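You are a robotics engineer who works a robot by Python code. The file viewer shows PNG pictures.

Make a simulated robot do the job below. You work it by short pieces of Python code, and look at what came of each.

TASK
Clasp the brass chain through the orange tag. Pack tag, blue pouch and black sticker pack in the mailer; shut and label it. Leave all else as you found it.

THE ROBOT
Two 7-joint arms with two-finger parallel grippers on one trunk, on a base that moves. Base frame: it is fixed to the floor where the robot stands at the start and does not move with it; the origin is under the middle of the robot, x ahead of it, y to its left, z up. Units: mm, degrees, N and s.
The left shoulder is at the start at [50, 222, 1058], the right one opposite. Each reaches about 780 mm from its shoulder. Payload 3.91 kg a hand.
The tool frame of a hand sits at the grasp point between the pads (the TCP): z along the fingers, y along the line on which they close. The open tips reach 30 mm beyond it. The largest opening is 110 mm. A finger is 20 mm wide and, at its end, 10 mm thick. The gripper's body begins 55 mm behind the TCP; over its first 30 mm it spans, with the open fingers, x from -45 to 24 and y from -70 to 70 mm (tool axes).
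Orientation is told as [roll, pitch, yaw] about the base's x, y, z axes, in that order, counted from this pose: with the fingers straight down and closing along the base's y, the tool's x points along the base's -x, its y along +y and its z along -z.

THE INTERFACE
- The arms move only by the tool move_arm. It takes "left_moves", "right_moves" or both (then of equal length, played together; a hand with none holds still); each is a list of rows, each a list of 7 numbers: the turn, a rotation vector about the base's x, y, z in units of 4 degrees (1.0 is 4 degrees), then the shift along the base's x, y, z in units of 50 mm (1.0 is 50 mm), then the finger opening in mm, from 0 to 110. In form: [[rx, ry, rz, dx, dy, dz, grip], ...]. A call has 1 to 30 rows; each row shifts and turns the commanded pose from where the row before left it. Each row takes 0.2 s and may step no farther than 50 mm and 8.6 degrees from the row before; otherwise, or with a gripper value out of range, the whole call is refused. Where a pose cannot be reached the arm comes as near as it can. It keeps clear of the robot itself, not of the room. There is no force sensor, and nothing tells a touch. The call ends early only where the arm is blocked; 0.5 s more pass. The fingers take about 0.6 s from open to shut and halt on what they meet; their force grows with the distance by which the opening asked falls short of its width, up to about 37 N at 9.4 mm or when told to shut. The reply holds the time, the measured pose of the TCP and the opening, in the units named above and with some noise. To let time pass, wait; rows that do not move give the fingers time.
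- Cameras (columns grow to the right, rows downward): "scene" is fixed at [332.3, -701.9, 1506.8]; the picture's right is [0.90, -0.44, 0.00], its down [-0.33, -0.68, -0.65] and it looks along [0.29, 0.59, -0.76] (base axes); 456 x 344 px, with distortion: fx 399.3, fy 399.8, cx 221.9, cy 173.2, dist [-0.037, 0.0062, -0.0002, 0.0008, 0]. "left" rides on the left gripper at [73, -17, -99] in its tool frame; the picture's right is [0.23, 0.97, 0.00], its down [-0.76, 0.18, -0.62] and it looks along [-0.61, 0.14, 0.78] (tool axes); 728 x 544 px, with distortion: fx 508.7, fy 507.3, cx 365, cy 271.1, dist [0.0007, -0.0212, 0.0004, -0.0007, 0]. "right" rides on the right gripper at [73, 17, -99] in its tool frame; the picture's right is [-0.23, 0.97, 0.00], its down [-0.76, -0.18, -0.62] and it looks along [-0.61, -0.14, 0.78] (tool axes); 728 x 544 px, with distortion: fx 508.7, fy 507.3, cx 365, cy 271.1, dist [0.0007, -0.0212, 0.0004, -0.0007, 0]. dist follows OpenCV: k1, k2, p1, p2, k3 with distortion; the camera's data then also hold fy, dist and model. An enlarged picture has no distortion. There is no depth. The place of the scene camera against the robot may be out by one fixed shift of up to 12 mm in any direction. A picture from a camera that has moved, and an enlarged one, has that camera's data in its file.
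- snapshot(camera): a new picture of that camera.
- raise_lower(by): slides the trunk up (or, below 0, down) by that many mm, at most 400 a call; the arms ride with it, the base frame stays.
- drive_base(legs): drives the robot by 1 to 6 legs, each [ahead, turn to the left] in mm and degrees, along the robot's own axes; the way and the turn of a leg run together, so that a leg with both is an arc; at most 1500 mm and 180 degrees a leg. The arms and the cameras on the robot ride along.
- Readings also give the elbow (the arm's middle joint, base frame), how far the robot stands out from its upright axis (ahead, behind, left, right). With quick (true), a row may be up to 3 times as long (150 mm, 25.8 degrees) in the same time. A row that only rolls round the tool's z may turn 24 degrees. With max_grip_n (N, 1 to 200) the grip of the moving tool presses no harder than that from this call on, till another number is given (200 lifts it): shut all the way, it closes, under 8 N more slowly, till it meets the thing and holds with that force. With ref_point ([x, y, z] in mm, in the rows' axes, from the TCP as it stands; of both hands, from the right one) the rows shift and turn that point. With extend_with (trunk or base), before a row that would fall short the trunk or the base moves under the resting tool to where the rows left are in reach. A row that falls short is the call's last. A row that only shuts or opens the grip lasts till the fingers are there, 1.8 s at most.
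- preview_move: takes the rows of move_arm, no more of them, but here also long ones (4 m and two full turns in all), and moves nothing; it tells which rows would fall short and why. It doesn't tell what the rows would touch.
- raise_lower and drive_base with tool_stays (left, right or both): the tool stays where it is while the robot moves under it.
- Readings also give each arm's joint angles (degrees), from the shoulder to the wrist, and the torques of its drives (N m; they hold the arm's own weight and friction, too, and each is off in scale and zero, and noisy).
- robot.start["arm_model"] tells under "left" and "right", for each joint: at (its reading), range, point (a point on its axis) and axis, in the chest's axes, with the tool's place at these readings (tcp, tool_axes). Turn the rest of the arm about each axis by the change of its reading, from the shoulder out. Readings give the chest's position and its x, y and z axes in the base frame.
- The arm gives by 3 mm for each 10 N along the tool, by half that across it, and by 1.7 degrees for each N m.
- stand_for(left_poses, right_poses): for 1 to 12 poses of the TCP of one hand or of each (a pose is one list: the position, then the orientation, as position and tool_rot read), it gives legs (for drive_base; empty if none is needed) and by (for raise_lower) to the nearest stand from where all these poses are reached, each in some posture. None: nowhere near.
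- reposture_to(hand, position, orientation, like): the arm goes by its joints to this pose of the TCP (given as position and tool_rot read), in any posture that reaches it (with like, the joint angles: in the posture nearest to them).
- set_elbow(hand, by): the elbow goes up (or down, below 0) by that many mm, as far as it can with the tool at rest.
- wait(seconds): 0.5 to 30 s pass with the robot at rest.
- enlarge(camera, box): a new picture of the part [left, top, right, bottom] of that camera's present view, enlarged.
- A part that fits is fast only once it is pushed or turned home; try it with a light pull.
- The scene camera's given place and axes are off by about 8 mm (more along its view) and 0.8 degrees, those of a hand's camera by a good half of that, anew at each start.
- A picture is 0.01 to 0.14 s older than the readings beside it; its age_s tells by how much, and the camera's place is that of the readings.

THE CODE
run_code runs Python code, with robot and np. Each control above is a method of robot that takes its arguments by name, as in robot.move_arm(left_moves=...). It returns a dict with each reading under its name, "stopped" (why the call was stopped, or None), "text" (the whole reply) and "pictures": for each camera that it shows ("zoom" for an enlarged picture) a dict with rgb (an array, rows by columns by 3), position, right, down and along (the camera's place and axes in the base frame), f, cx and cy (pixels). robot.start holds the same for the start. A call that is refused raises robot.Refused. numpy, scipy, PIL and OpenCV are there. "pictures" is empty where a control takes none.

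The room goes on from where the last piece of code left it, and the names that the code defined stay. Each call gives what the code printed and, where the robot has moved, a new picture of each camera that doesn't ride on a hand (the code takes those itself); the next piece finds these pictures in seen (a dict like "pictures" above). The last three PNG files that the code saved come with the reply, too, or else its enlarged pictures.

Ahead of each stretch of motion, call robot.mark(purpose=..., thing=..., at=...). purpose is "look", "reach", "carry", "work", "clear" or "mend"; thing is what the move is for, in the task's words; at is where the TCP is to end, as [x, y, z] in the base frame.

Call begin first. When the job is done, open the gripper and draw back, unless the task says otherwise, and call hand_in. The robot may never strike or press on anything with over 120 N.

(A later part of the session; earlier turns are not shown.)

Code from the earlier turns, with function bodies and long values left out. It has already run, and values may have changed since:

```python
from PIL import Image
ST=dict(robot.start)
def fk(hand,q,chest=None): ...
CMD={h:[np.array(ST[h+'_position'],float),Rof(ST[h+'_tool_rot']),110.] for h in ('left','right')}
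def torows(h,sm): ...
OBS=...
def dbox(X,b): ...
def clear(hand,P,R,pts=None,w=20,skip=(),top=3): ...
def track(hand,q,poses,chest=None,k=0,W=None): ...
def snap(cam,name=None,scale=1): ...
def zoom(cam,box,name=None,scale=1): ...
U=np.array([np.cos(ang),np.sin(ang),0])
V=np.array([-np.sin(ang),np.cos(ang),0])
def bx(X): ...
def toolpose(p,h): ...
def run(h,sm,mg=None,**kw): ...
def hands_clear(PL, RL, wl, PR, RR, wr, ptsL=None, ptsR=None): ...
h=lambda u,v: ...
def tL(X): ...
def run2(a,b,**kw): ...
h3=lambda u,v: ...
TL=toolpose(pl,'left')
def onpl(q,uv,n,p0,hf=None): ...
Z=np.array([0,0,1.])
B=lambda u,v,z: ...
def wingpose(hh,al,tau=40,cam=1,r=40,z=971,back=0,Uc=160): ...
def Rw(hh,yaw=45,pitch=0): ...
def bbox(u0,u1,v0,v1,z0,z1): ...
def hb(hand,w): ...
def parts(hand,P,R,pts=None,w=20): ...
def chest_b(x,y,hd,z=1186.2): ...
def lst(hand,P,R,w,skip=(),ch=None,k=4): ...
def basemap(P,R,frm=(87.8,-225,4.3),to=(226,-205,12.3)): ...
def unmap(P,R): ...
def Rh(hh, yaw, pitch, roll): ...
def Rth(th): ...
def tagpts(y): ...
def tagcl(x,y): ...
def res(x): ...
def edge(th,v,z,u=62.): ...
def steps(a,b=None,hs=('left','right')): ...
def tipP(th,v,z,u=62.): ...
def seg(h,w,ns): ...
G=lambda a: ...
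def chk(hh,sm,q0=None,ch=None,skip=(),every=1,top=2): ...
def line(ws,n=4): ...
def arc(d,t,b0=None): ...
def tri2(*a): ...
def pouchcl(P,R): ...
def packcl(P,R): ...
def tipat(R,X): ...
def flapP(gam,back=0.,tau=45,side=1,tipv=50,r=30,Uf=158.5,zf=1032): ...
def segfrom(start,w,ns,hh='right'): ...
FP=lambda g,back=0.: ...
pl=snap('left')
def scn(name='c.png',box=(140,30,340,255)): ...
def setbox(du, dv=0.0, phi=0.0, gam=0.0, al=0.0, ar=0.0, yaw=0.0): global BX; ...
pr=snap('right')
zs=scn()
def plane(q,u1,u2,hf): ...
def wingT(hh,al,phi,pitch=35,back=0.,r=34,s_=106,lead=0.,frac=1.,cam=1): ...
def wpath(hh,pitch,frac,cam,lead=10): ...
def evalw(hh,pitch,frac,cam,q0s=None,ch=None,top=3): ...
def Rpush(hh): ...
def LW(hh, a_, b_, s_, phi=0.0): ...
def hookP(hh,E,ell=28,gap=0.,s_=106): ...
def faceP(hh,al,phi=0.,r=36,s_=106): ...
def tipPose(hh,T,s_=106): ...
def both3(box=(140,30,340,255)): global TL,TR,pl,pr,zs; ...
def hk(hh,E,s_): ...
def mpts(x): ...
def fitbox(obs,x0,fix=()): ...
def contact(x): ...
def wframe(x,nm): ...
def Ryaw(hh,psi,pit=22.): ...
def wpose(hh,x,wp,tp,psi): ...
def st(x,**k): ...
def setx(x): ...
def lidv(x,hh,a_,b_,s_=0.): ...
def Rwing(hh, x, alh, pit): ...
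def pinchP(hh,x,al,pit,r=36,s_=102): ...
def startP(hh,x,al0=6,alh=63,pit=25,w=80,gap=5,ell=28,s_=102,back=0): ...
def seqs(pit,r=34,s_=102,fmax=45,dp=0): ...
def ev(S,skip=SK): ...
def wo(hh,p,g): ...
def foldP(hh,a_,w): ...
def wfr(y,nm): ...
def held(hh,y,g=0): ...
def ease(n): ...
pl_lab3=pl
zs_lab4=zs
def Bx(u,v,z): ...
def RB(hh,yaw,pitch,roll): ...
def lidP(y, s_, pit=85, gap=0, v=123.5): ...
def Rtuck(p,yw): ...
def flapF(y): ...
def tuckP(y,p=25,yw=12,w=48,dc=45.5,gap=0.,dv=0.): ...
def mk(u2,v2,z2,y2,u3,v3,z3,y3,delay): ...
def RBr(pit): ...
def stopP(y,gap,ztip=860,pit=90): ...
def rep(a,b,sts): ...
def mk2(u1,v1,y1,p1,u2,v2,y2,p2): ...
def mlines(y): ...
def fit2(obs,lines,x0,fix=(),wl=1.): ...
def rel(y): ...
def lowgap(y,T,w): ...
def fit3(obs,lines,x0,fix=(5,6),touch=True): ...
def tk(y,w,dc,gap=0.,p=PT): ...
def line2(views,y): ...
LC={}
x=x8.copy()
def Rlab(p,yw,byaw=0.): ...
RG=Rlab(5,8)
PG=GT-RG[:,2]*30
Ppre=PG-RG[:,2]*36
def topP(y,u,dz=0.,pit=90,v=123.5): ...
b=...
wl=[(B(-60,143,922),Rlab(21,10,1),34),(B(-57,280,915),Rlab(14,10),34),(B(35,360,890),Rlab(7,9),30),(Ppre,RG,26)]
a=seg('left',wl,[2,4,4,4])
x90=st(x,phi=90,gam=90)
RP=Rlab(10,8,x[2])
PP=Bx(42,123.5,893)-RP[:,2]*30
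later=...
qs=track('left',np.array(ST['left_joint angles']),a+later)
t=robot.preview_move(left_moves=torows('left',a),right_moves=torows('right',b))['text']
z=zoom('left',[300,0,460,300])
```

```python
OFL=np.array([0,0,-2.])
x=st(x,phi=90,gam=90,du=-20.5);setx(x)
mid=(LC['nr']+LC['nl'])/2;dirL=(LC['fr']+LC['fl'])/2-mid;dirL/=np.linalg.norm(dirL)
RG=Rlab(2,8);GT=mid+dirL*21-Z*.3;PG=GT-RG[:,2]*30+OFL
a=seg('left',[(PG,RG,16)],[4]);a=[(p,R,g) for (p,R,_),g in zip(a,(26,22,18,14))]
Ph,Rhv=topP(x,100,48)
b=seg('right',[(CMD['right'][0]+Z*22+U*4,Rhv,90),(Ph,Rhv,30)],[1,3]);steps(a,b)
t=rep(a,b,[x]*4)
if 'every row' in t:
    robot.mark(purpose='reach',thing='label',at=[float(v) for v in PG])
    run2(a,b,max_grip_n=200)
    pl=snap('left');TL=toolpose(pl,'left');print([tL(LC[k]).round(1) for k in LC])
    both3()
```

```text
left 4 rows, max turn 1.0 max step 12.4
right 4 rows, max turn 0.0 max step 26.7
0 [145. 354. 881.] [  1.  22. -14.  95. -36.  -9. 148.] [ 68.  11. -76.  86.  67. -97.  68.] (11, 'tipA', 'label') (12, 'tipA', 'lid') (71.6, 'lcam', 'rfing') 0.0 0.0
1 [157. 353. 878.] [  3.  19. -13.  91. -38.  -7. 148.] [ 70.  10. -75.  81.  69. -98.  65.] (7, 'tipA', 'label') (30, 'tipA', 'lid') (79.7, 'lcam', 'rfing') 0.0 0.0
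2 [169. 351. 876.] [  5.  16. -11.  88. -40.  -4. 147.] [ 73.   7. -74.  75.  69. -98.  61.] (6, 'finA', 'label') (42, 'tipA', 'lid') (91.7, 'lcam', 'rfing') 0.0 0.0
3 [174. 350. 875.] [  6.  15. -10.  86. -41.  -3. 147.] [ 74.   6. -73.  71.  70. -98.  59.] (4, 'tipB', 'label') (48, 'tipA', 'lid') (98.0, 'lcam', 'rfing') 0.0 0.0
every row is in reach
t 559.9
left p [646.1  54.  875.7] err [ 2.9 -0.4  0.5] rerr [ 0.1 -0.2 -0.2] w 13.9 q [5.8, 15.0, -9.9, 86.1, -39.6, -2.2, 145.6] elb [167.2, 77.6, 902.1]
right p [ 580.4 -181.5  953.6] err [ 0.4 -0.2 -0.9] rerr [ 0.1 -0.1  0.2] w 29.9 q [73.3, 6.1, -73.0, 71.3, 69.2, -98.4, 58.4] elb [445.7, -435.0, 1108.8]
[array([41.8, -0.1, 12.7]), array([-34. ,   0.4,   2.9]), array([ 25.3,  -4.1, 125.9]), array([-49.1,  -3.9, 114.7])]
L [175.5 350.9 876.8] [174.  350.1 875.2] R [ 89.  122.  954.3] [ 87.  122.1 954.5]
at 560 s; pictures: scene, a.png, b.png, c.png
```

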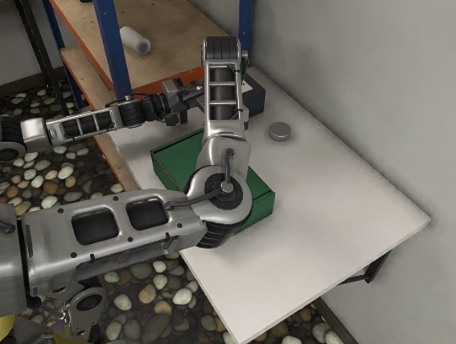

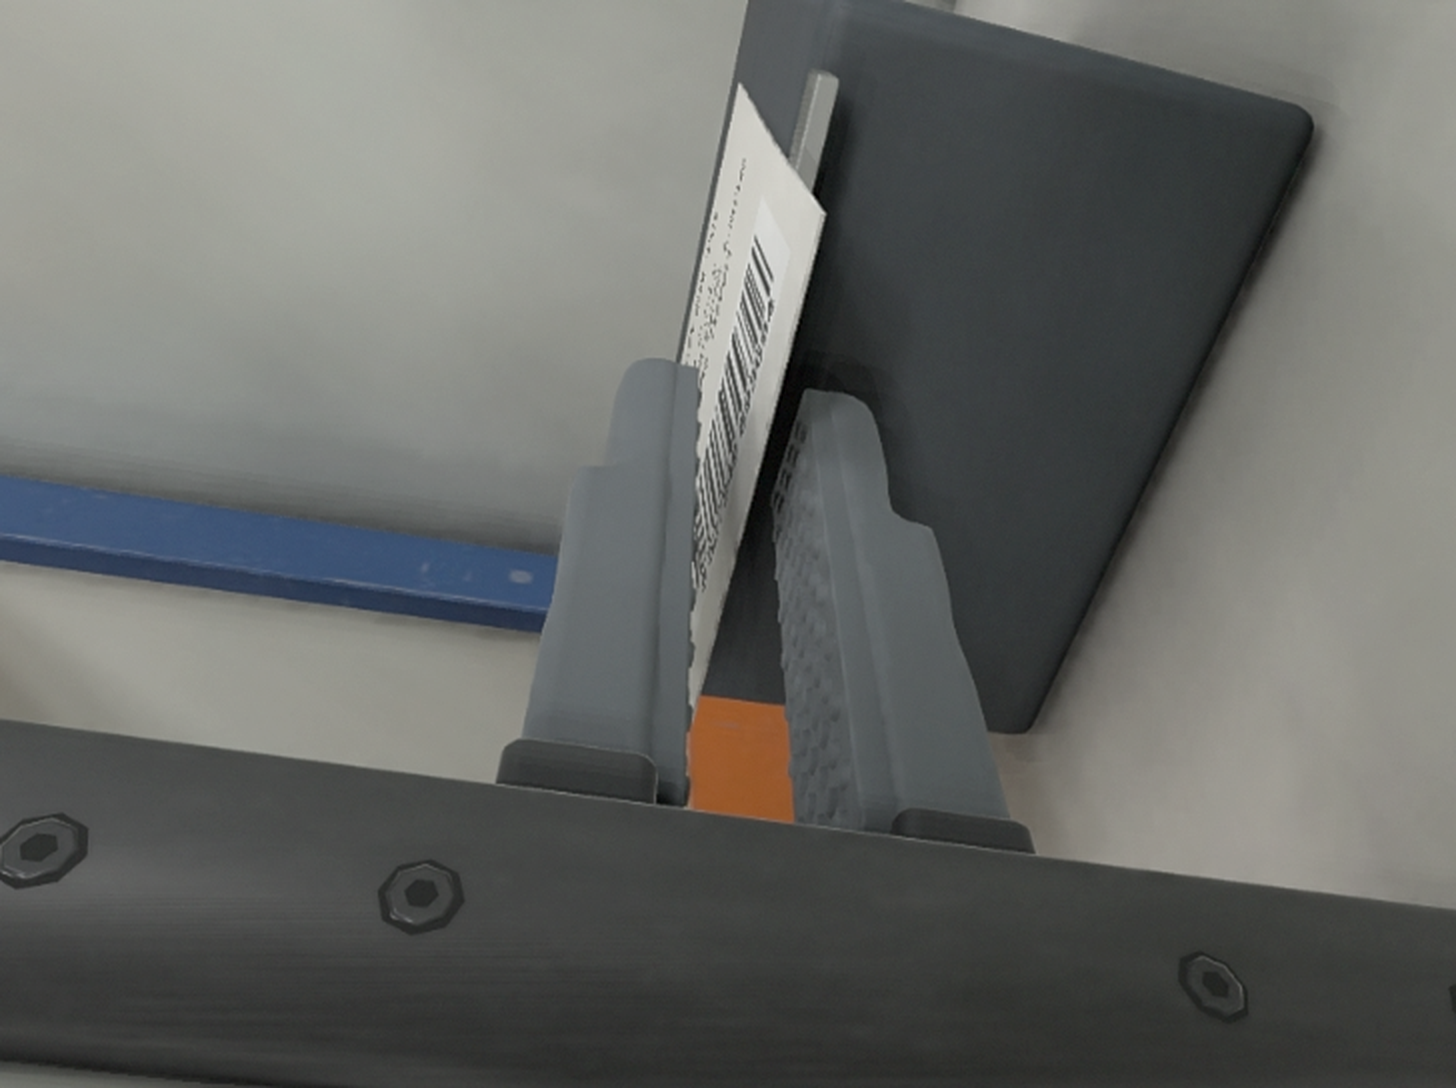

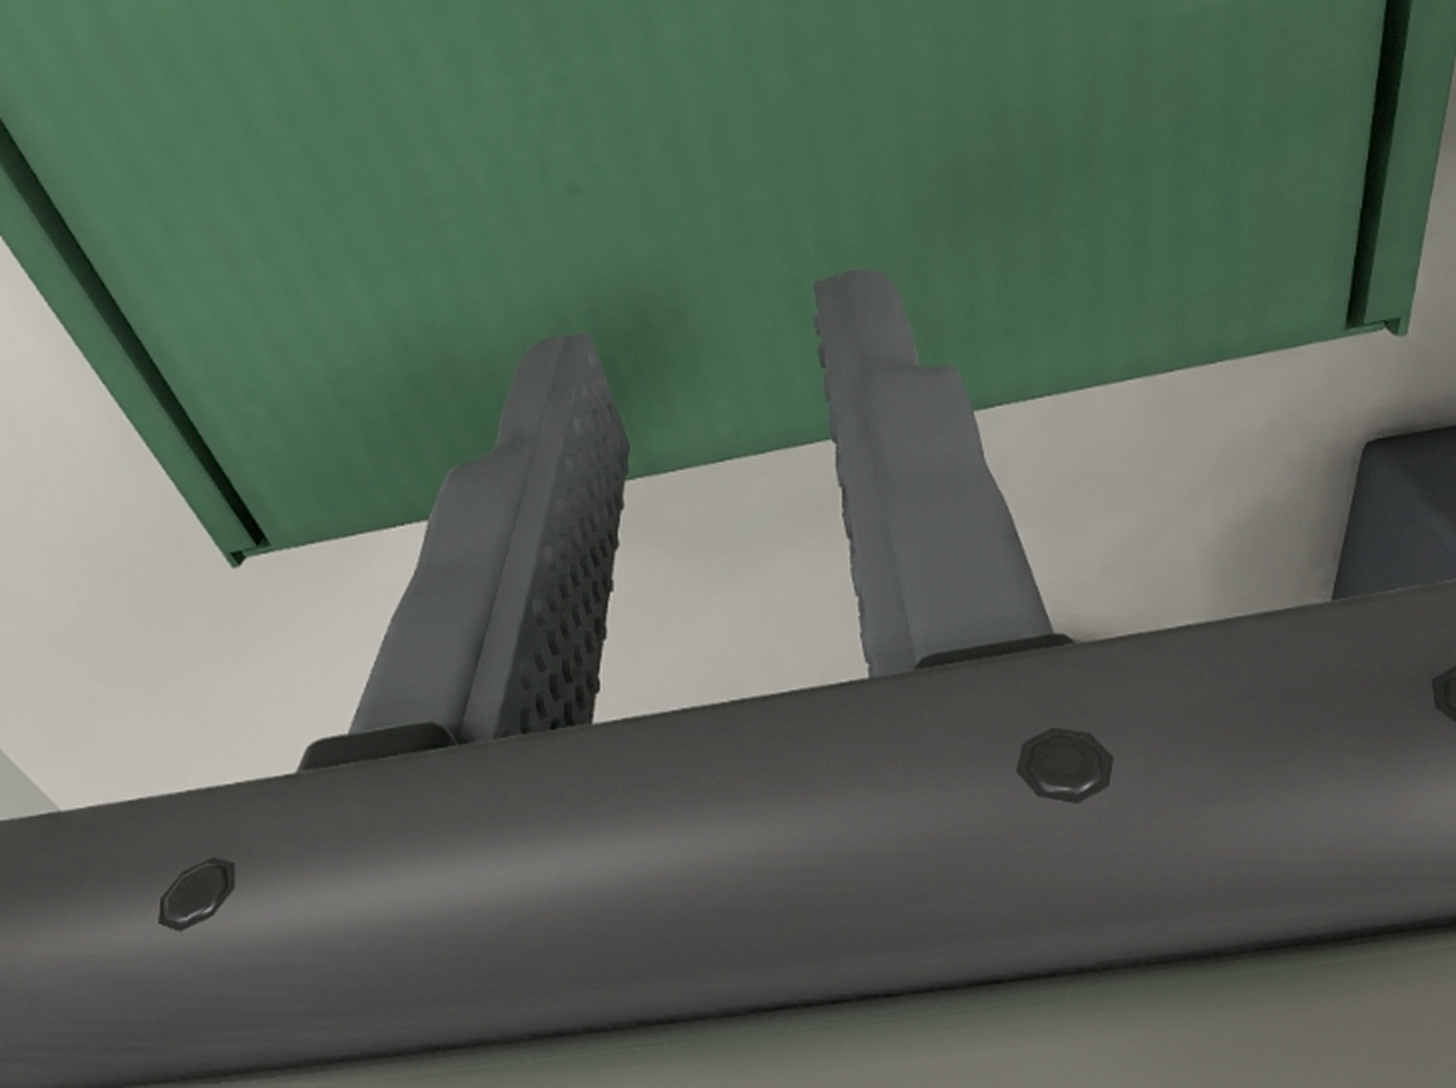

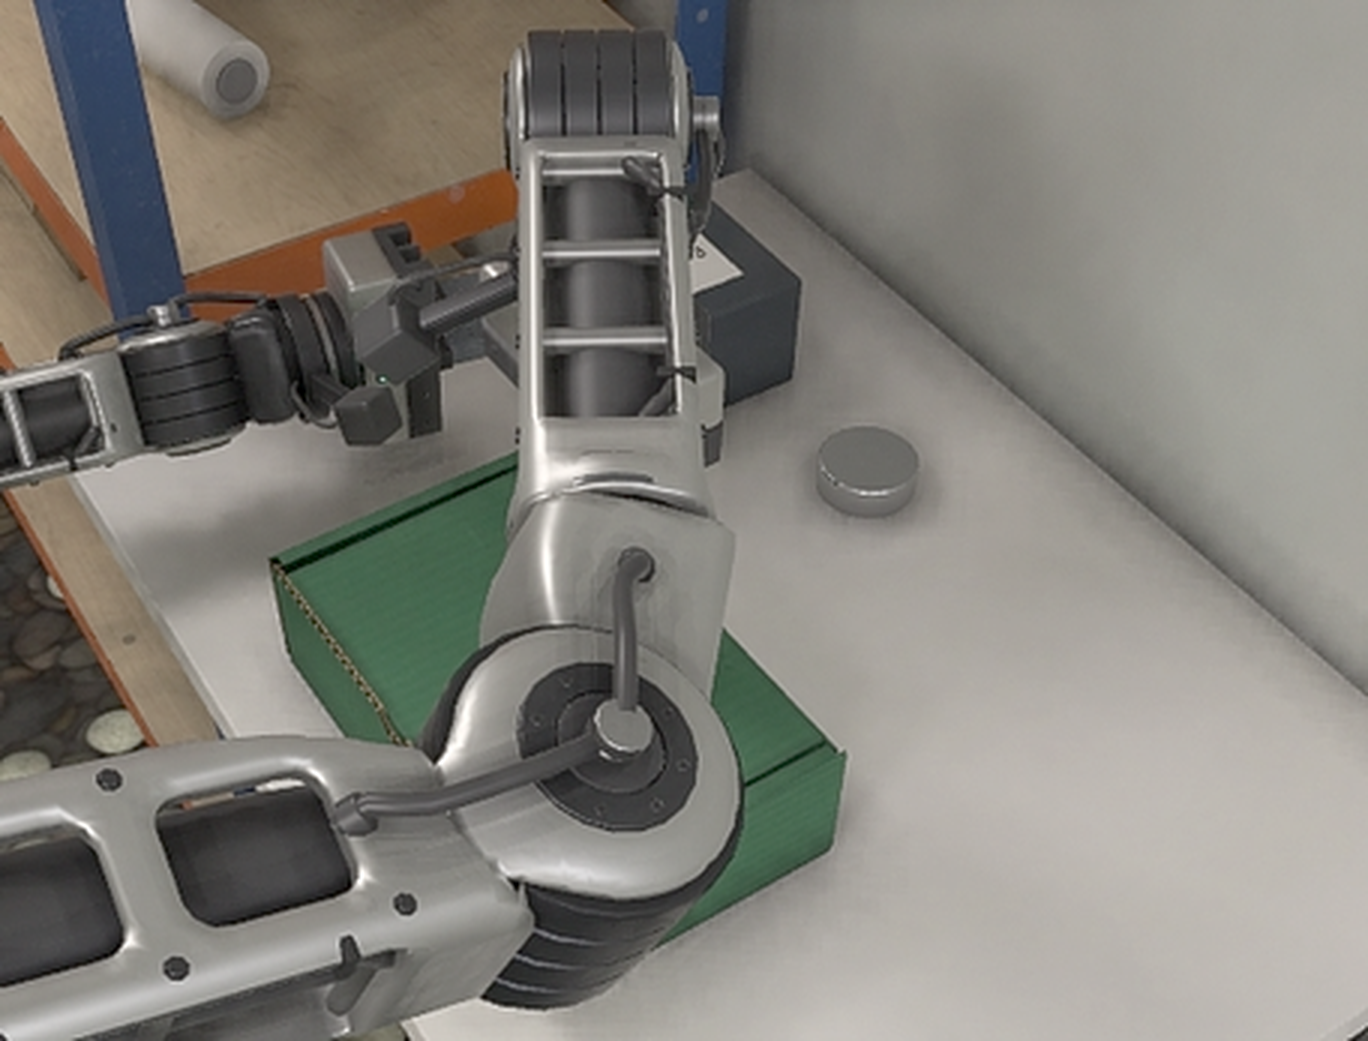

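```python
LT0={k:tL(LC[k]) for k in LC}
P0=CMD['left'][0].copy()
a=[(P0,RG,0)]+seg('left',[(P0+Z*9-U*5,Rlab(4.5,8),0),(P0+Z*38-U*34-V*6,Rlab(7,8),0)],[2,3]);a=[(p,R,0) for p,R,g in a];steps(a)
t=robot.preview_move(left_moves=torows('left',a))['text'];print(t)
if 'every row' in t:
    robot.mark(purpose='carry',thing='label',at=[float(v) for v in a[-1][0]])
    run('left',a,22);both3()
```

```text
left 6 rows, max turn 1.6 max step 17.3
every row is in reach
t 561.7
left p [611.3  44.1 914. ] err [ 1.3 -0.9  0.8] rerr [-0.  -0.   0.1] w 0.0 q [3.6, 29.0, -20.5, 103.5, -26.8, -21.7, 146.6] elb [151.0, 140.5, 923.0]
L [141.3 344.1 916. ] [140.  344.1 913.2] R [ 88.9 121.7 954. ] [ 87.  122.1 954.5]
at 562 s; pictures: scene, a.png, b.png, c.png
```

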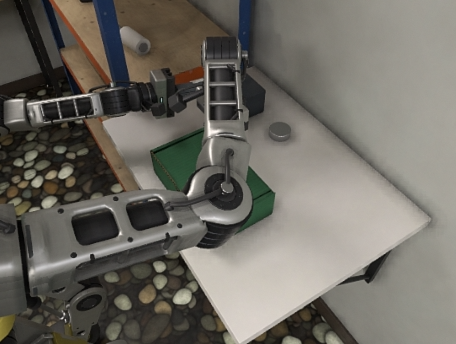

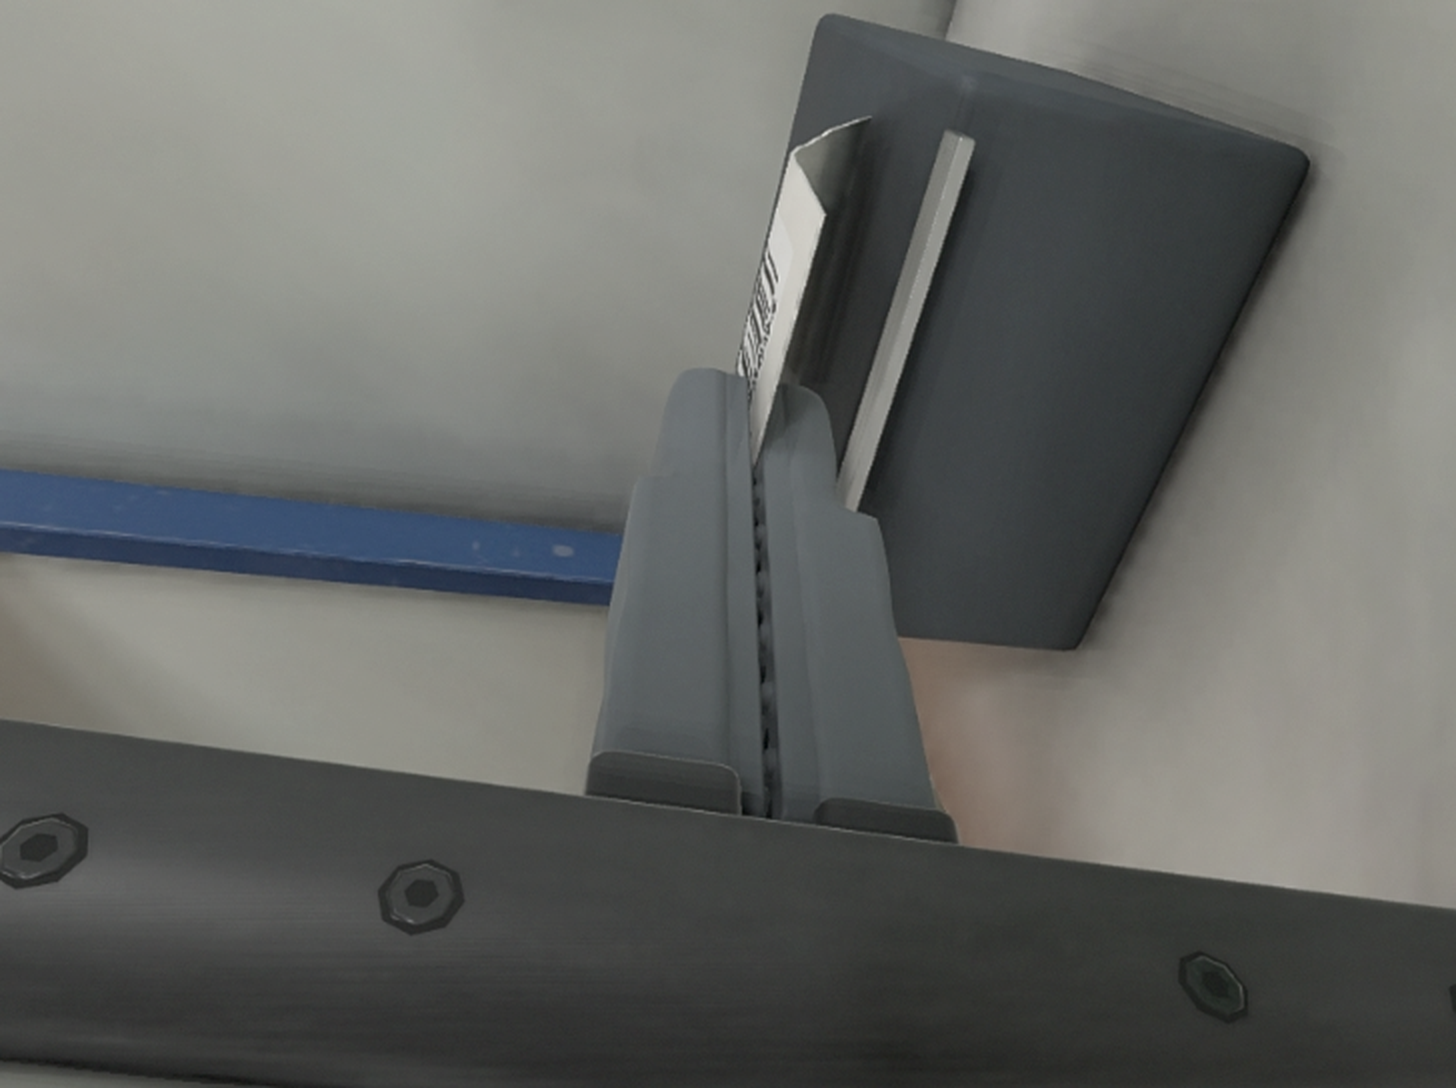

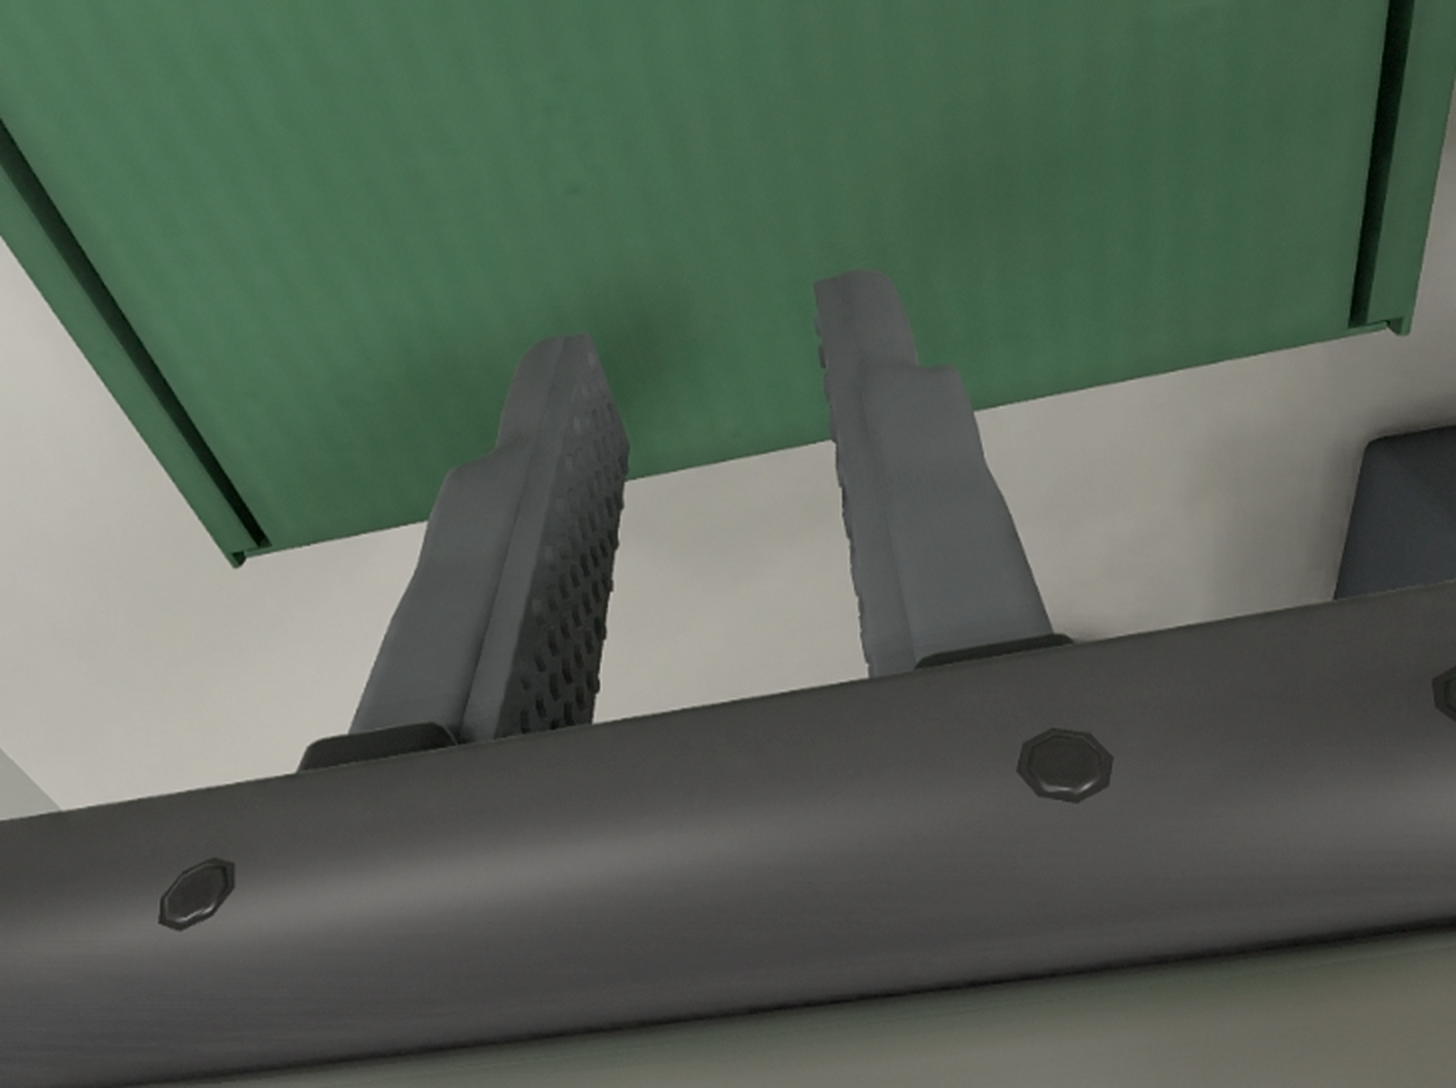

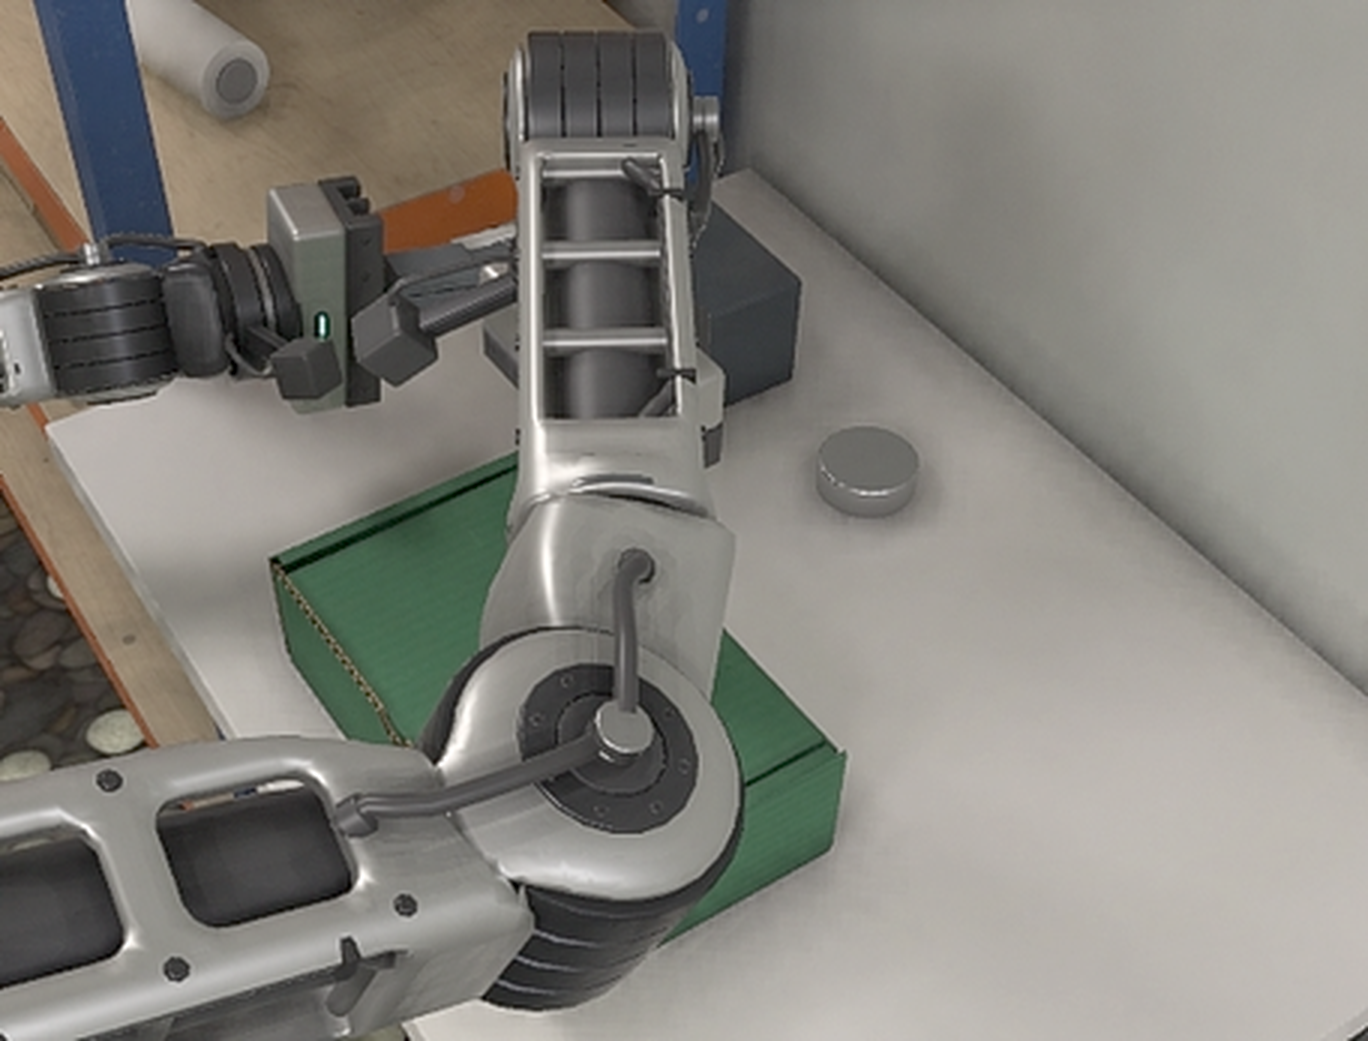

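```python
z=zoom('left',[350,40,470,160]);Image.fromarray(G(z['rgb'])).resize((z['rgb'].shape[1]*2,z['rgb'].shape[0]*2),Image.LANCZOS).save('a.png');zl=z;print(z['rgb'].shape)
e=LT0['fr']-LT0['nr'];e[1]=0;e/=np.linalg.norm(e);nT=np.cross(e,[0,1,0])
def prof(q,uvs,hf):
    o=[]
    for uv in uvs:
        X=onpl(q,uv,TL[1]@nT,TL[0]+TL[1]@LT0['nr'],hf);t_=tL(X)-LT0['nr'];o.append(X);print(uv,'along',round(t_@e,1),'down',round(tL(X)[1],1),bx(X).round(1))
    print('length',round(float(np.linalg.norm(np.diff(o,axis=0),axis=1).sum()),1))
prof(pl,[(826,212),(795,152),(810,142),(830,129),(870,118)],h)
```

```text
(543, 728, 3)
(826, 212) along -3.9 down -0.4 [144.2 300.9 916. ]
(795, 152) along 32.4 down -0.4 [180.3 301.2 911.6]
(810, 142) along 45.4 down 3.2 [192.8 301.3 906.5]
(830, 129) along 66.0 down 8.9 [212.5 301.4 898.4]
(870, 118) along 97.2 down 20.9 [242.1 301.7 882.7]
length 104.6
at 562 s; pictures: a.png
```

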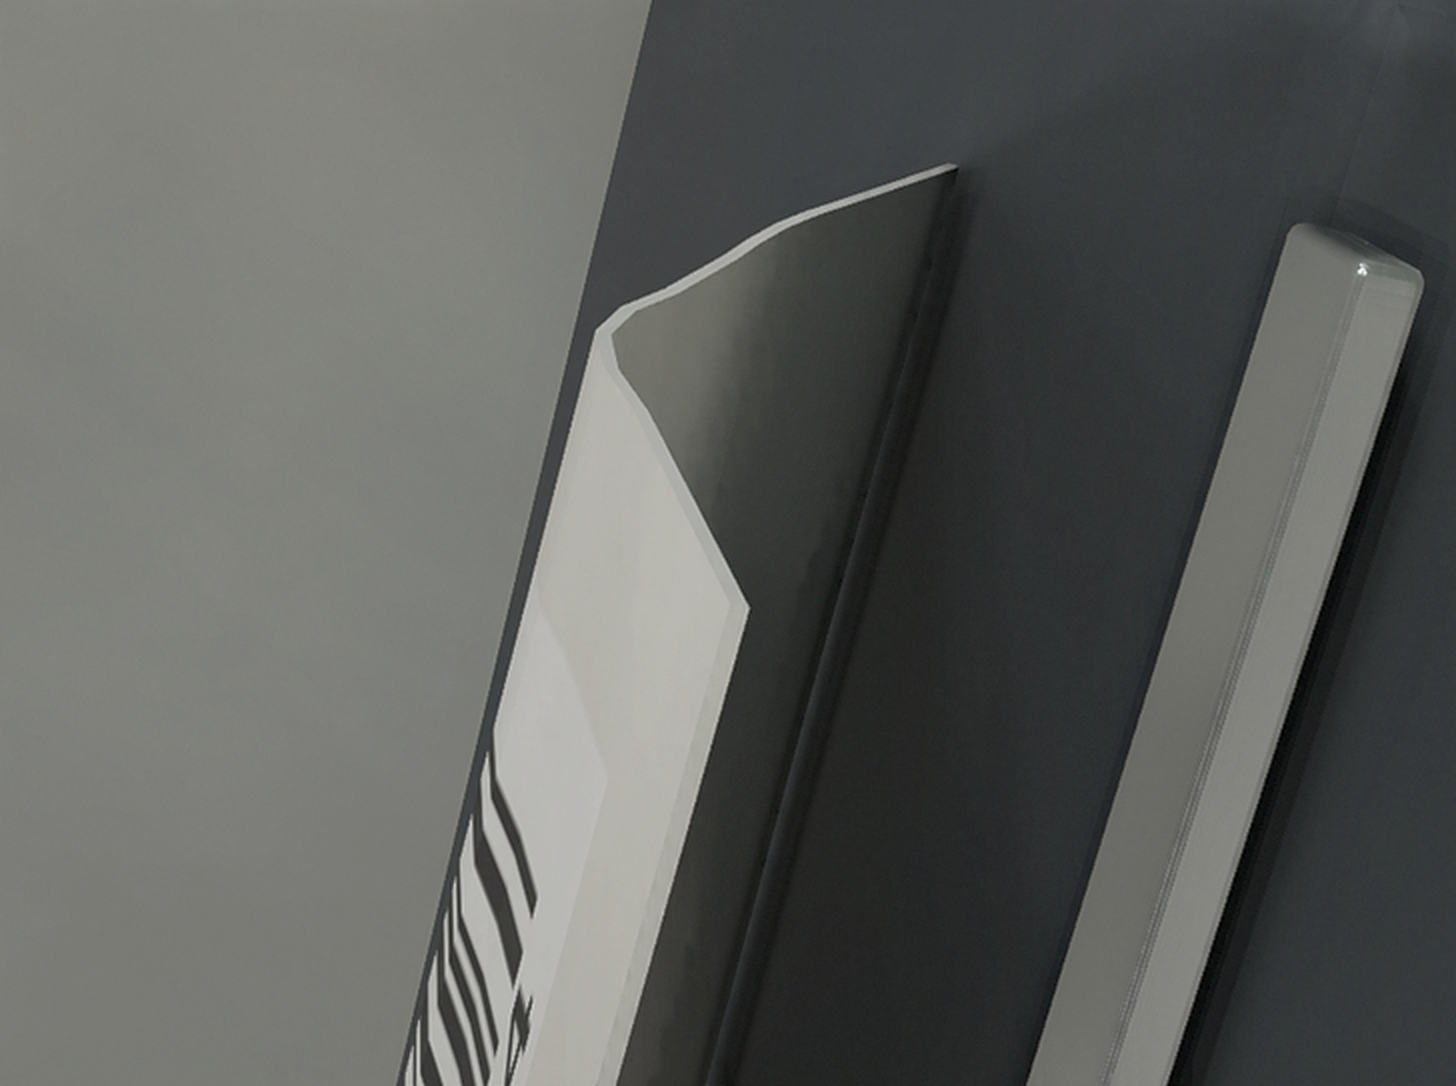

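```python
xb=fit2([(zs,h3,dict(FL=(272,560),FLb=(290,657),BR=(845,753),BRb=(832,848))),(pr,h,dict(BR=(236,568),BL=(1407,334)))],[],x,fix=(3,4,5,6));x=st(xb,phi=90,gam=90);setx(x)
NE=(LT0['nr']+LT0['nl'])/2;NE[1]=0;NE[2]-=1;print('near edge in tool',NE.round(1),'label yaw in tool',np.degrees(np.arctan2(e[0],e[2])).round(1))
def labP(u,z,p,v=123.5,yw=8.3):
    setx(x);R=Rlab(p,yw,x[2]);return Bx(u,v,z)-R@NE+np.array([0,0,-2.]),R
H1=labP(38,931,12);L1=labP(28.5,895.5,16)
a=seg('left',[(B(60,335,932),Rlab(9,8),0),(B(8,270,936),Rlab(11,8),0),(H1[0]+V*45+Z*2-U*2,H1[1],0),H1+(0,)],[3,3,3,2]);a=[(p,R,0) for p,R,g in a]
lay=segfrom(a[-1],[L1+(0,),(L1[0]-U*45+Z*10,L1[1],14)],[4,3],'left');steps(a+lay)
qs=track('left',np.array(ST['left_joint angles']),a+lay)
for i,((P,R,g),q) in enumerate(zip(a+lay,qs)):
    f=fk('left',q);print(i,bx(P).round(),q.round(),f[2][3].round(),clear('left',P,R,f[2],g,('label',),2),hands_clear(P,R,g,*CMD['right'])[0])
print(robot.preview_move(left_moves=torows('left',a+lay))['text'])
```

```text
du dv yaw phi gam aL aR [-19.7  -3.4   1.3  90.   90.   89.   89. ]
{'FL': 1.1, 'FLb': 2.1, 'BR': 2.7, 'BRb': 1.2, 'BL': 1.5} []
near edge in tool [3.9 0.  6.8] label yaw in tool -8.3
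left 18 rows, max turn 1.2 max step 36.2
0 [124. 342. 917.] [  1.  30. -20. 107. -27. -23. 147.] [134. 145. 928.] [(54, 'body', 'table'), (54, 'cam', 'sideL')] (68.5, 'lcam', 'rbody')
1 [ 95. 339. 924.] [ -4.  32. -19. 114. -27. -26. 146.] [110. 150. 932.] [(62, 'body', 'table'), (62, 'cam', 'sideL')] (77.9, 'lcam', 'rbody')
2 [ 67. 333. 930.] [ -9.  33. -18. 121. -28. -29. 146.] [ 88. 152. 935.] [(69, 'body', 'table'), (70, 'cam', 'front')] (82.3, 'lcam', 'rcam')
3 [ 44. 315. 933.] [-12.  31. -20. 125. -30. -33. 145.] [ 74. 143. 932.] [(56, 'body', 'front'), (56, 'body', 'sideL')] (67.8, 'lcam', 'rcam')
4 [ 25. 292. 935.] [-14.  28. -23. 128. -33. -36. 143.] [ 65. 127. 925.] [(37, 'body', 'front'), (37, 'body', 'sideL')] (58.6, 'lcam', 'rcam')
5 [ 11. 265. 935.] [-15.  24. -27. 130. -37. -39. 141.] [ 60. 105. 917.] [(35, 'body', 'front'), (35, 'body', 'sideL')] (60.1, 'rcam', 'lcam')
6 [  8. 230. 935.] [-14.  17. -32. 128. -42. -42. 139.] [ 66.  73. 905.] [(34, 'body', 'front'), (34, 'body', 'sideL')] (52.8, 'lbody', 'rcam')
7 [  8. 194. 933.] [-12.  11. -36. 125. -47. -44. 138.] [ 74.  39. 897.] [(32, 'body', 'front'), (32, 'body', 'sideL')] (25.8, 'lbody', 'rcam')
8 [  8. 163. 932.] [-11.   5. -39. 121. -51. -45. 138.] [ 81.  10. 894.] [(32, 'body', 'front'), (36, 'body', 'flap')] (23.3, 'rcam', 'lbody')
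9 [  9. 137. 931.] [-10.   1. -41. 118. -55. -45. 138.] [ 87. -12. 893.] [(32, 'body', 'front'), (35, 'body', 'flap')] (24.0, 'lbody', 'rcam')
10 [  9. 126. 930.] [-10.  -1. -42. 116. -57. -45. 139.] [ 89. -21. 893.] [(31, 'body', 'front'), (35, 'body', 'flap')] (24.4, 'lbody', 'rcam')
11 [  8. 126. 925.] [-10.  -1. -42. 116. -57. -45. 139.] [ 87. -21. 893.] [(29, 'finA', 'lid'), (30, 'tipA', 'lid')] (29.6, 'rcam', 'lbody')
12 [  5. 126. 914.] [-11.  -0. -42. 115. -57. -45. 140.] [ 84. -20. 893.] [(19, 'finA', 'lid'), (19, 'tipA', 'lid')] (39.1, 'lbody', 'rcam')
13 [  2. 125. 904.] [-11.  -0. -42. 114. -57. -45. 141.] [ 81. -20. 894.] [(8, 'tipA', 'lid'), (9, 'finA', 'lid')] (45.4, 'ltipB', 'rtipA')
14 [ -4. 125. 898.] [-12.  -0. -42. 114. -57. -45. 141.] [ 75. -19. 895.] [(1, 'tipA', 'lid'), (2, 'finA', 'lid')] (54.3, 'ltipB', 'rtipA')
15 [-20. 125. 900.] [-15.   0. -43. 116. -59. -45. 142.] [ 61. -18. 897.] [(0, 'tipA', 'lid'), (1, 'finA', 'lid')] (59.0, 'rcam', 'lbody')
16 [-37. 125. 903.] [-18.   1. -45. 119. -62. -46. 142.] [ 46. -17. 901.] [(0, 'tipA', 'lid'), (3, 'tipA', 'flap')] (65.5, 'rcam', 'lbody')
17 [-45. 125. 905.] [-19.   1. -45. 120. -63. -46. 142.] [ 39. -16. 903.] [(3, 'tipA', 'front'), (3, 'tipA', 'lid')] (69.7, 'rcam', 'lbody')
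every row is in reach
at 562 s; pictures: scene
```

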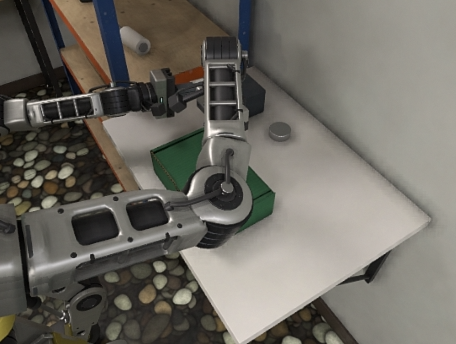

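```python
H1=labP(38,933,12)
a=seg('left',[(B(118,342,930),Rlab(8,8),0),(B(55,333,938),Rlab(9,8),0),(B(8,268,941),Rlab(11,8),0),(H1[0]+V*45+Z*5-U*2,H1[1],0),H1+(0,)],[1,2,3,3,3]);a=[(p,R,0) for p,R,g in a];steps(a)
t=robot.preview_move(left_moves=torows('left',a))['text'];print(t)
if 'every row' in t:
    robot.mark(purpose='carry',thing='label',at=[float(v) for v in a[-1][0]])
    run('left',a);both3()
```

```text
left 12 rows, max turn 0.7 max step 35.3
every row is in reach
t 564.8
left p [ 501.5 -185.7  933.9] err [-1.   0.1  1.6] rerr [ 0.1  0.1 -0.1] w 0.0 q [3.0, 10.5, -54.5, 116.9, -53.6, -60.2, 150.3] elb [149.3, 39.2, 893.2]
L [  9.3 126.  933.9] [  9.5 125.6 932.3] R [ 88.8 121.8 954. ] [ 87.  122.1 954.5]
at 565 s; pictures: scene, a.png, b.png, c.png
```

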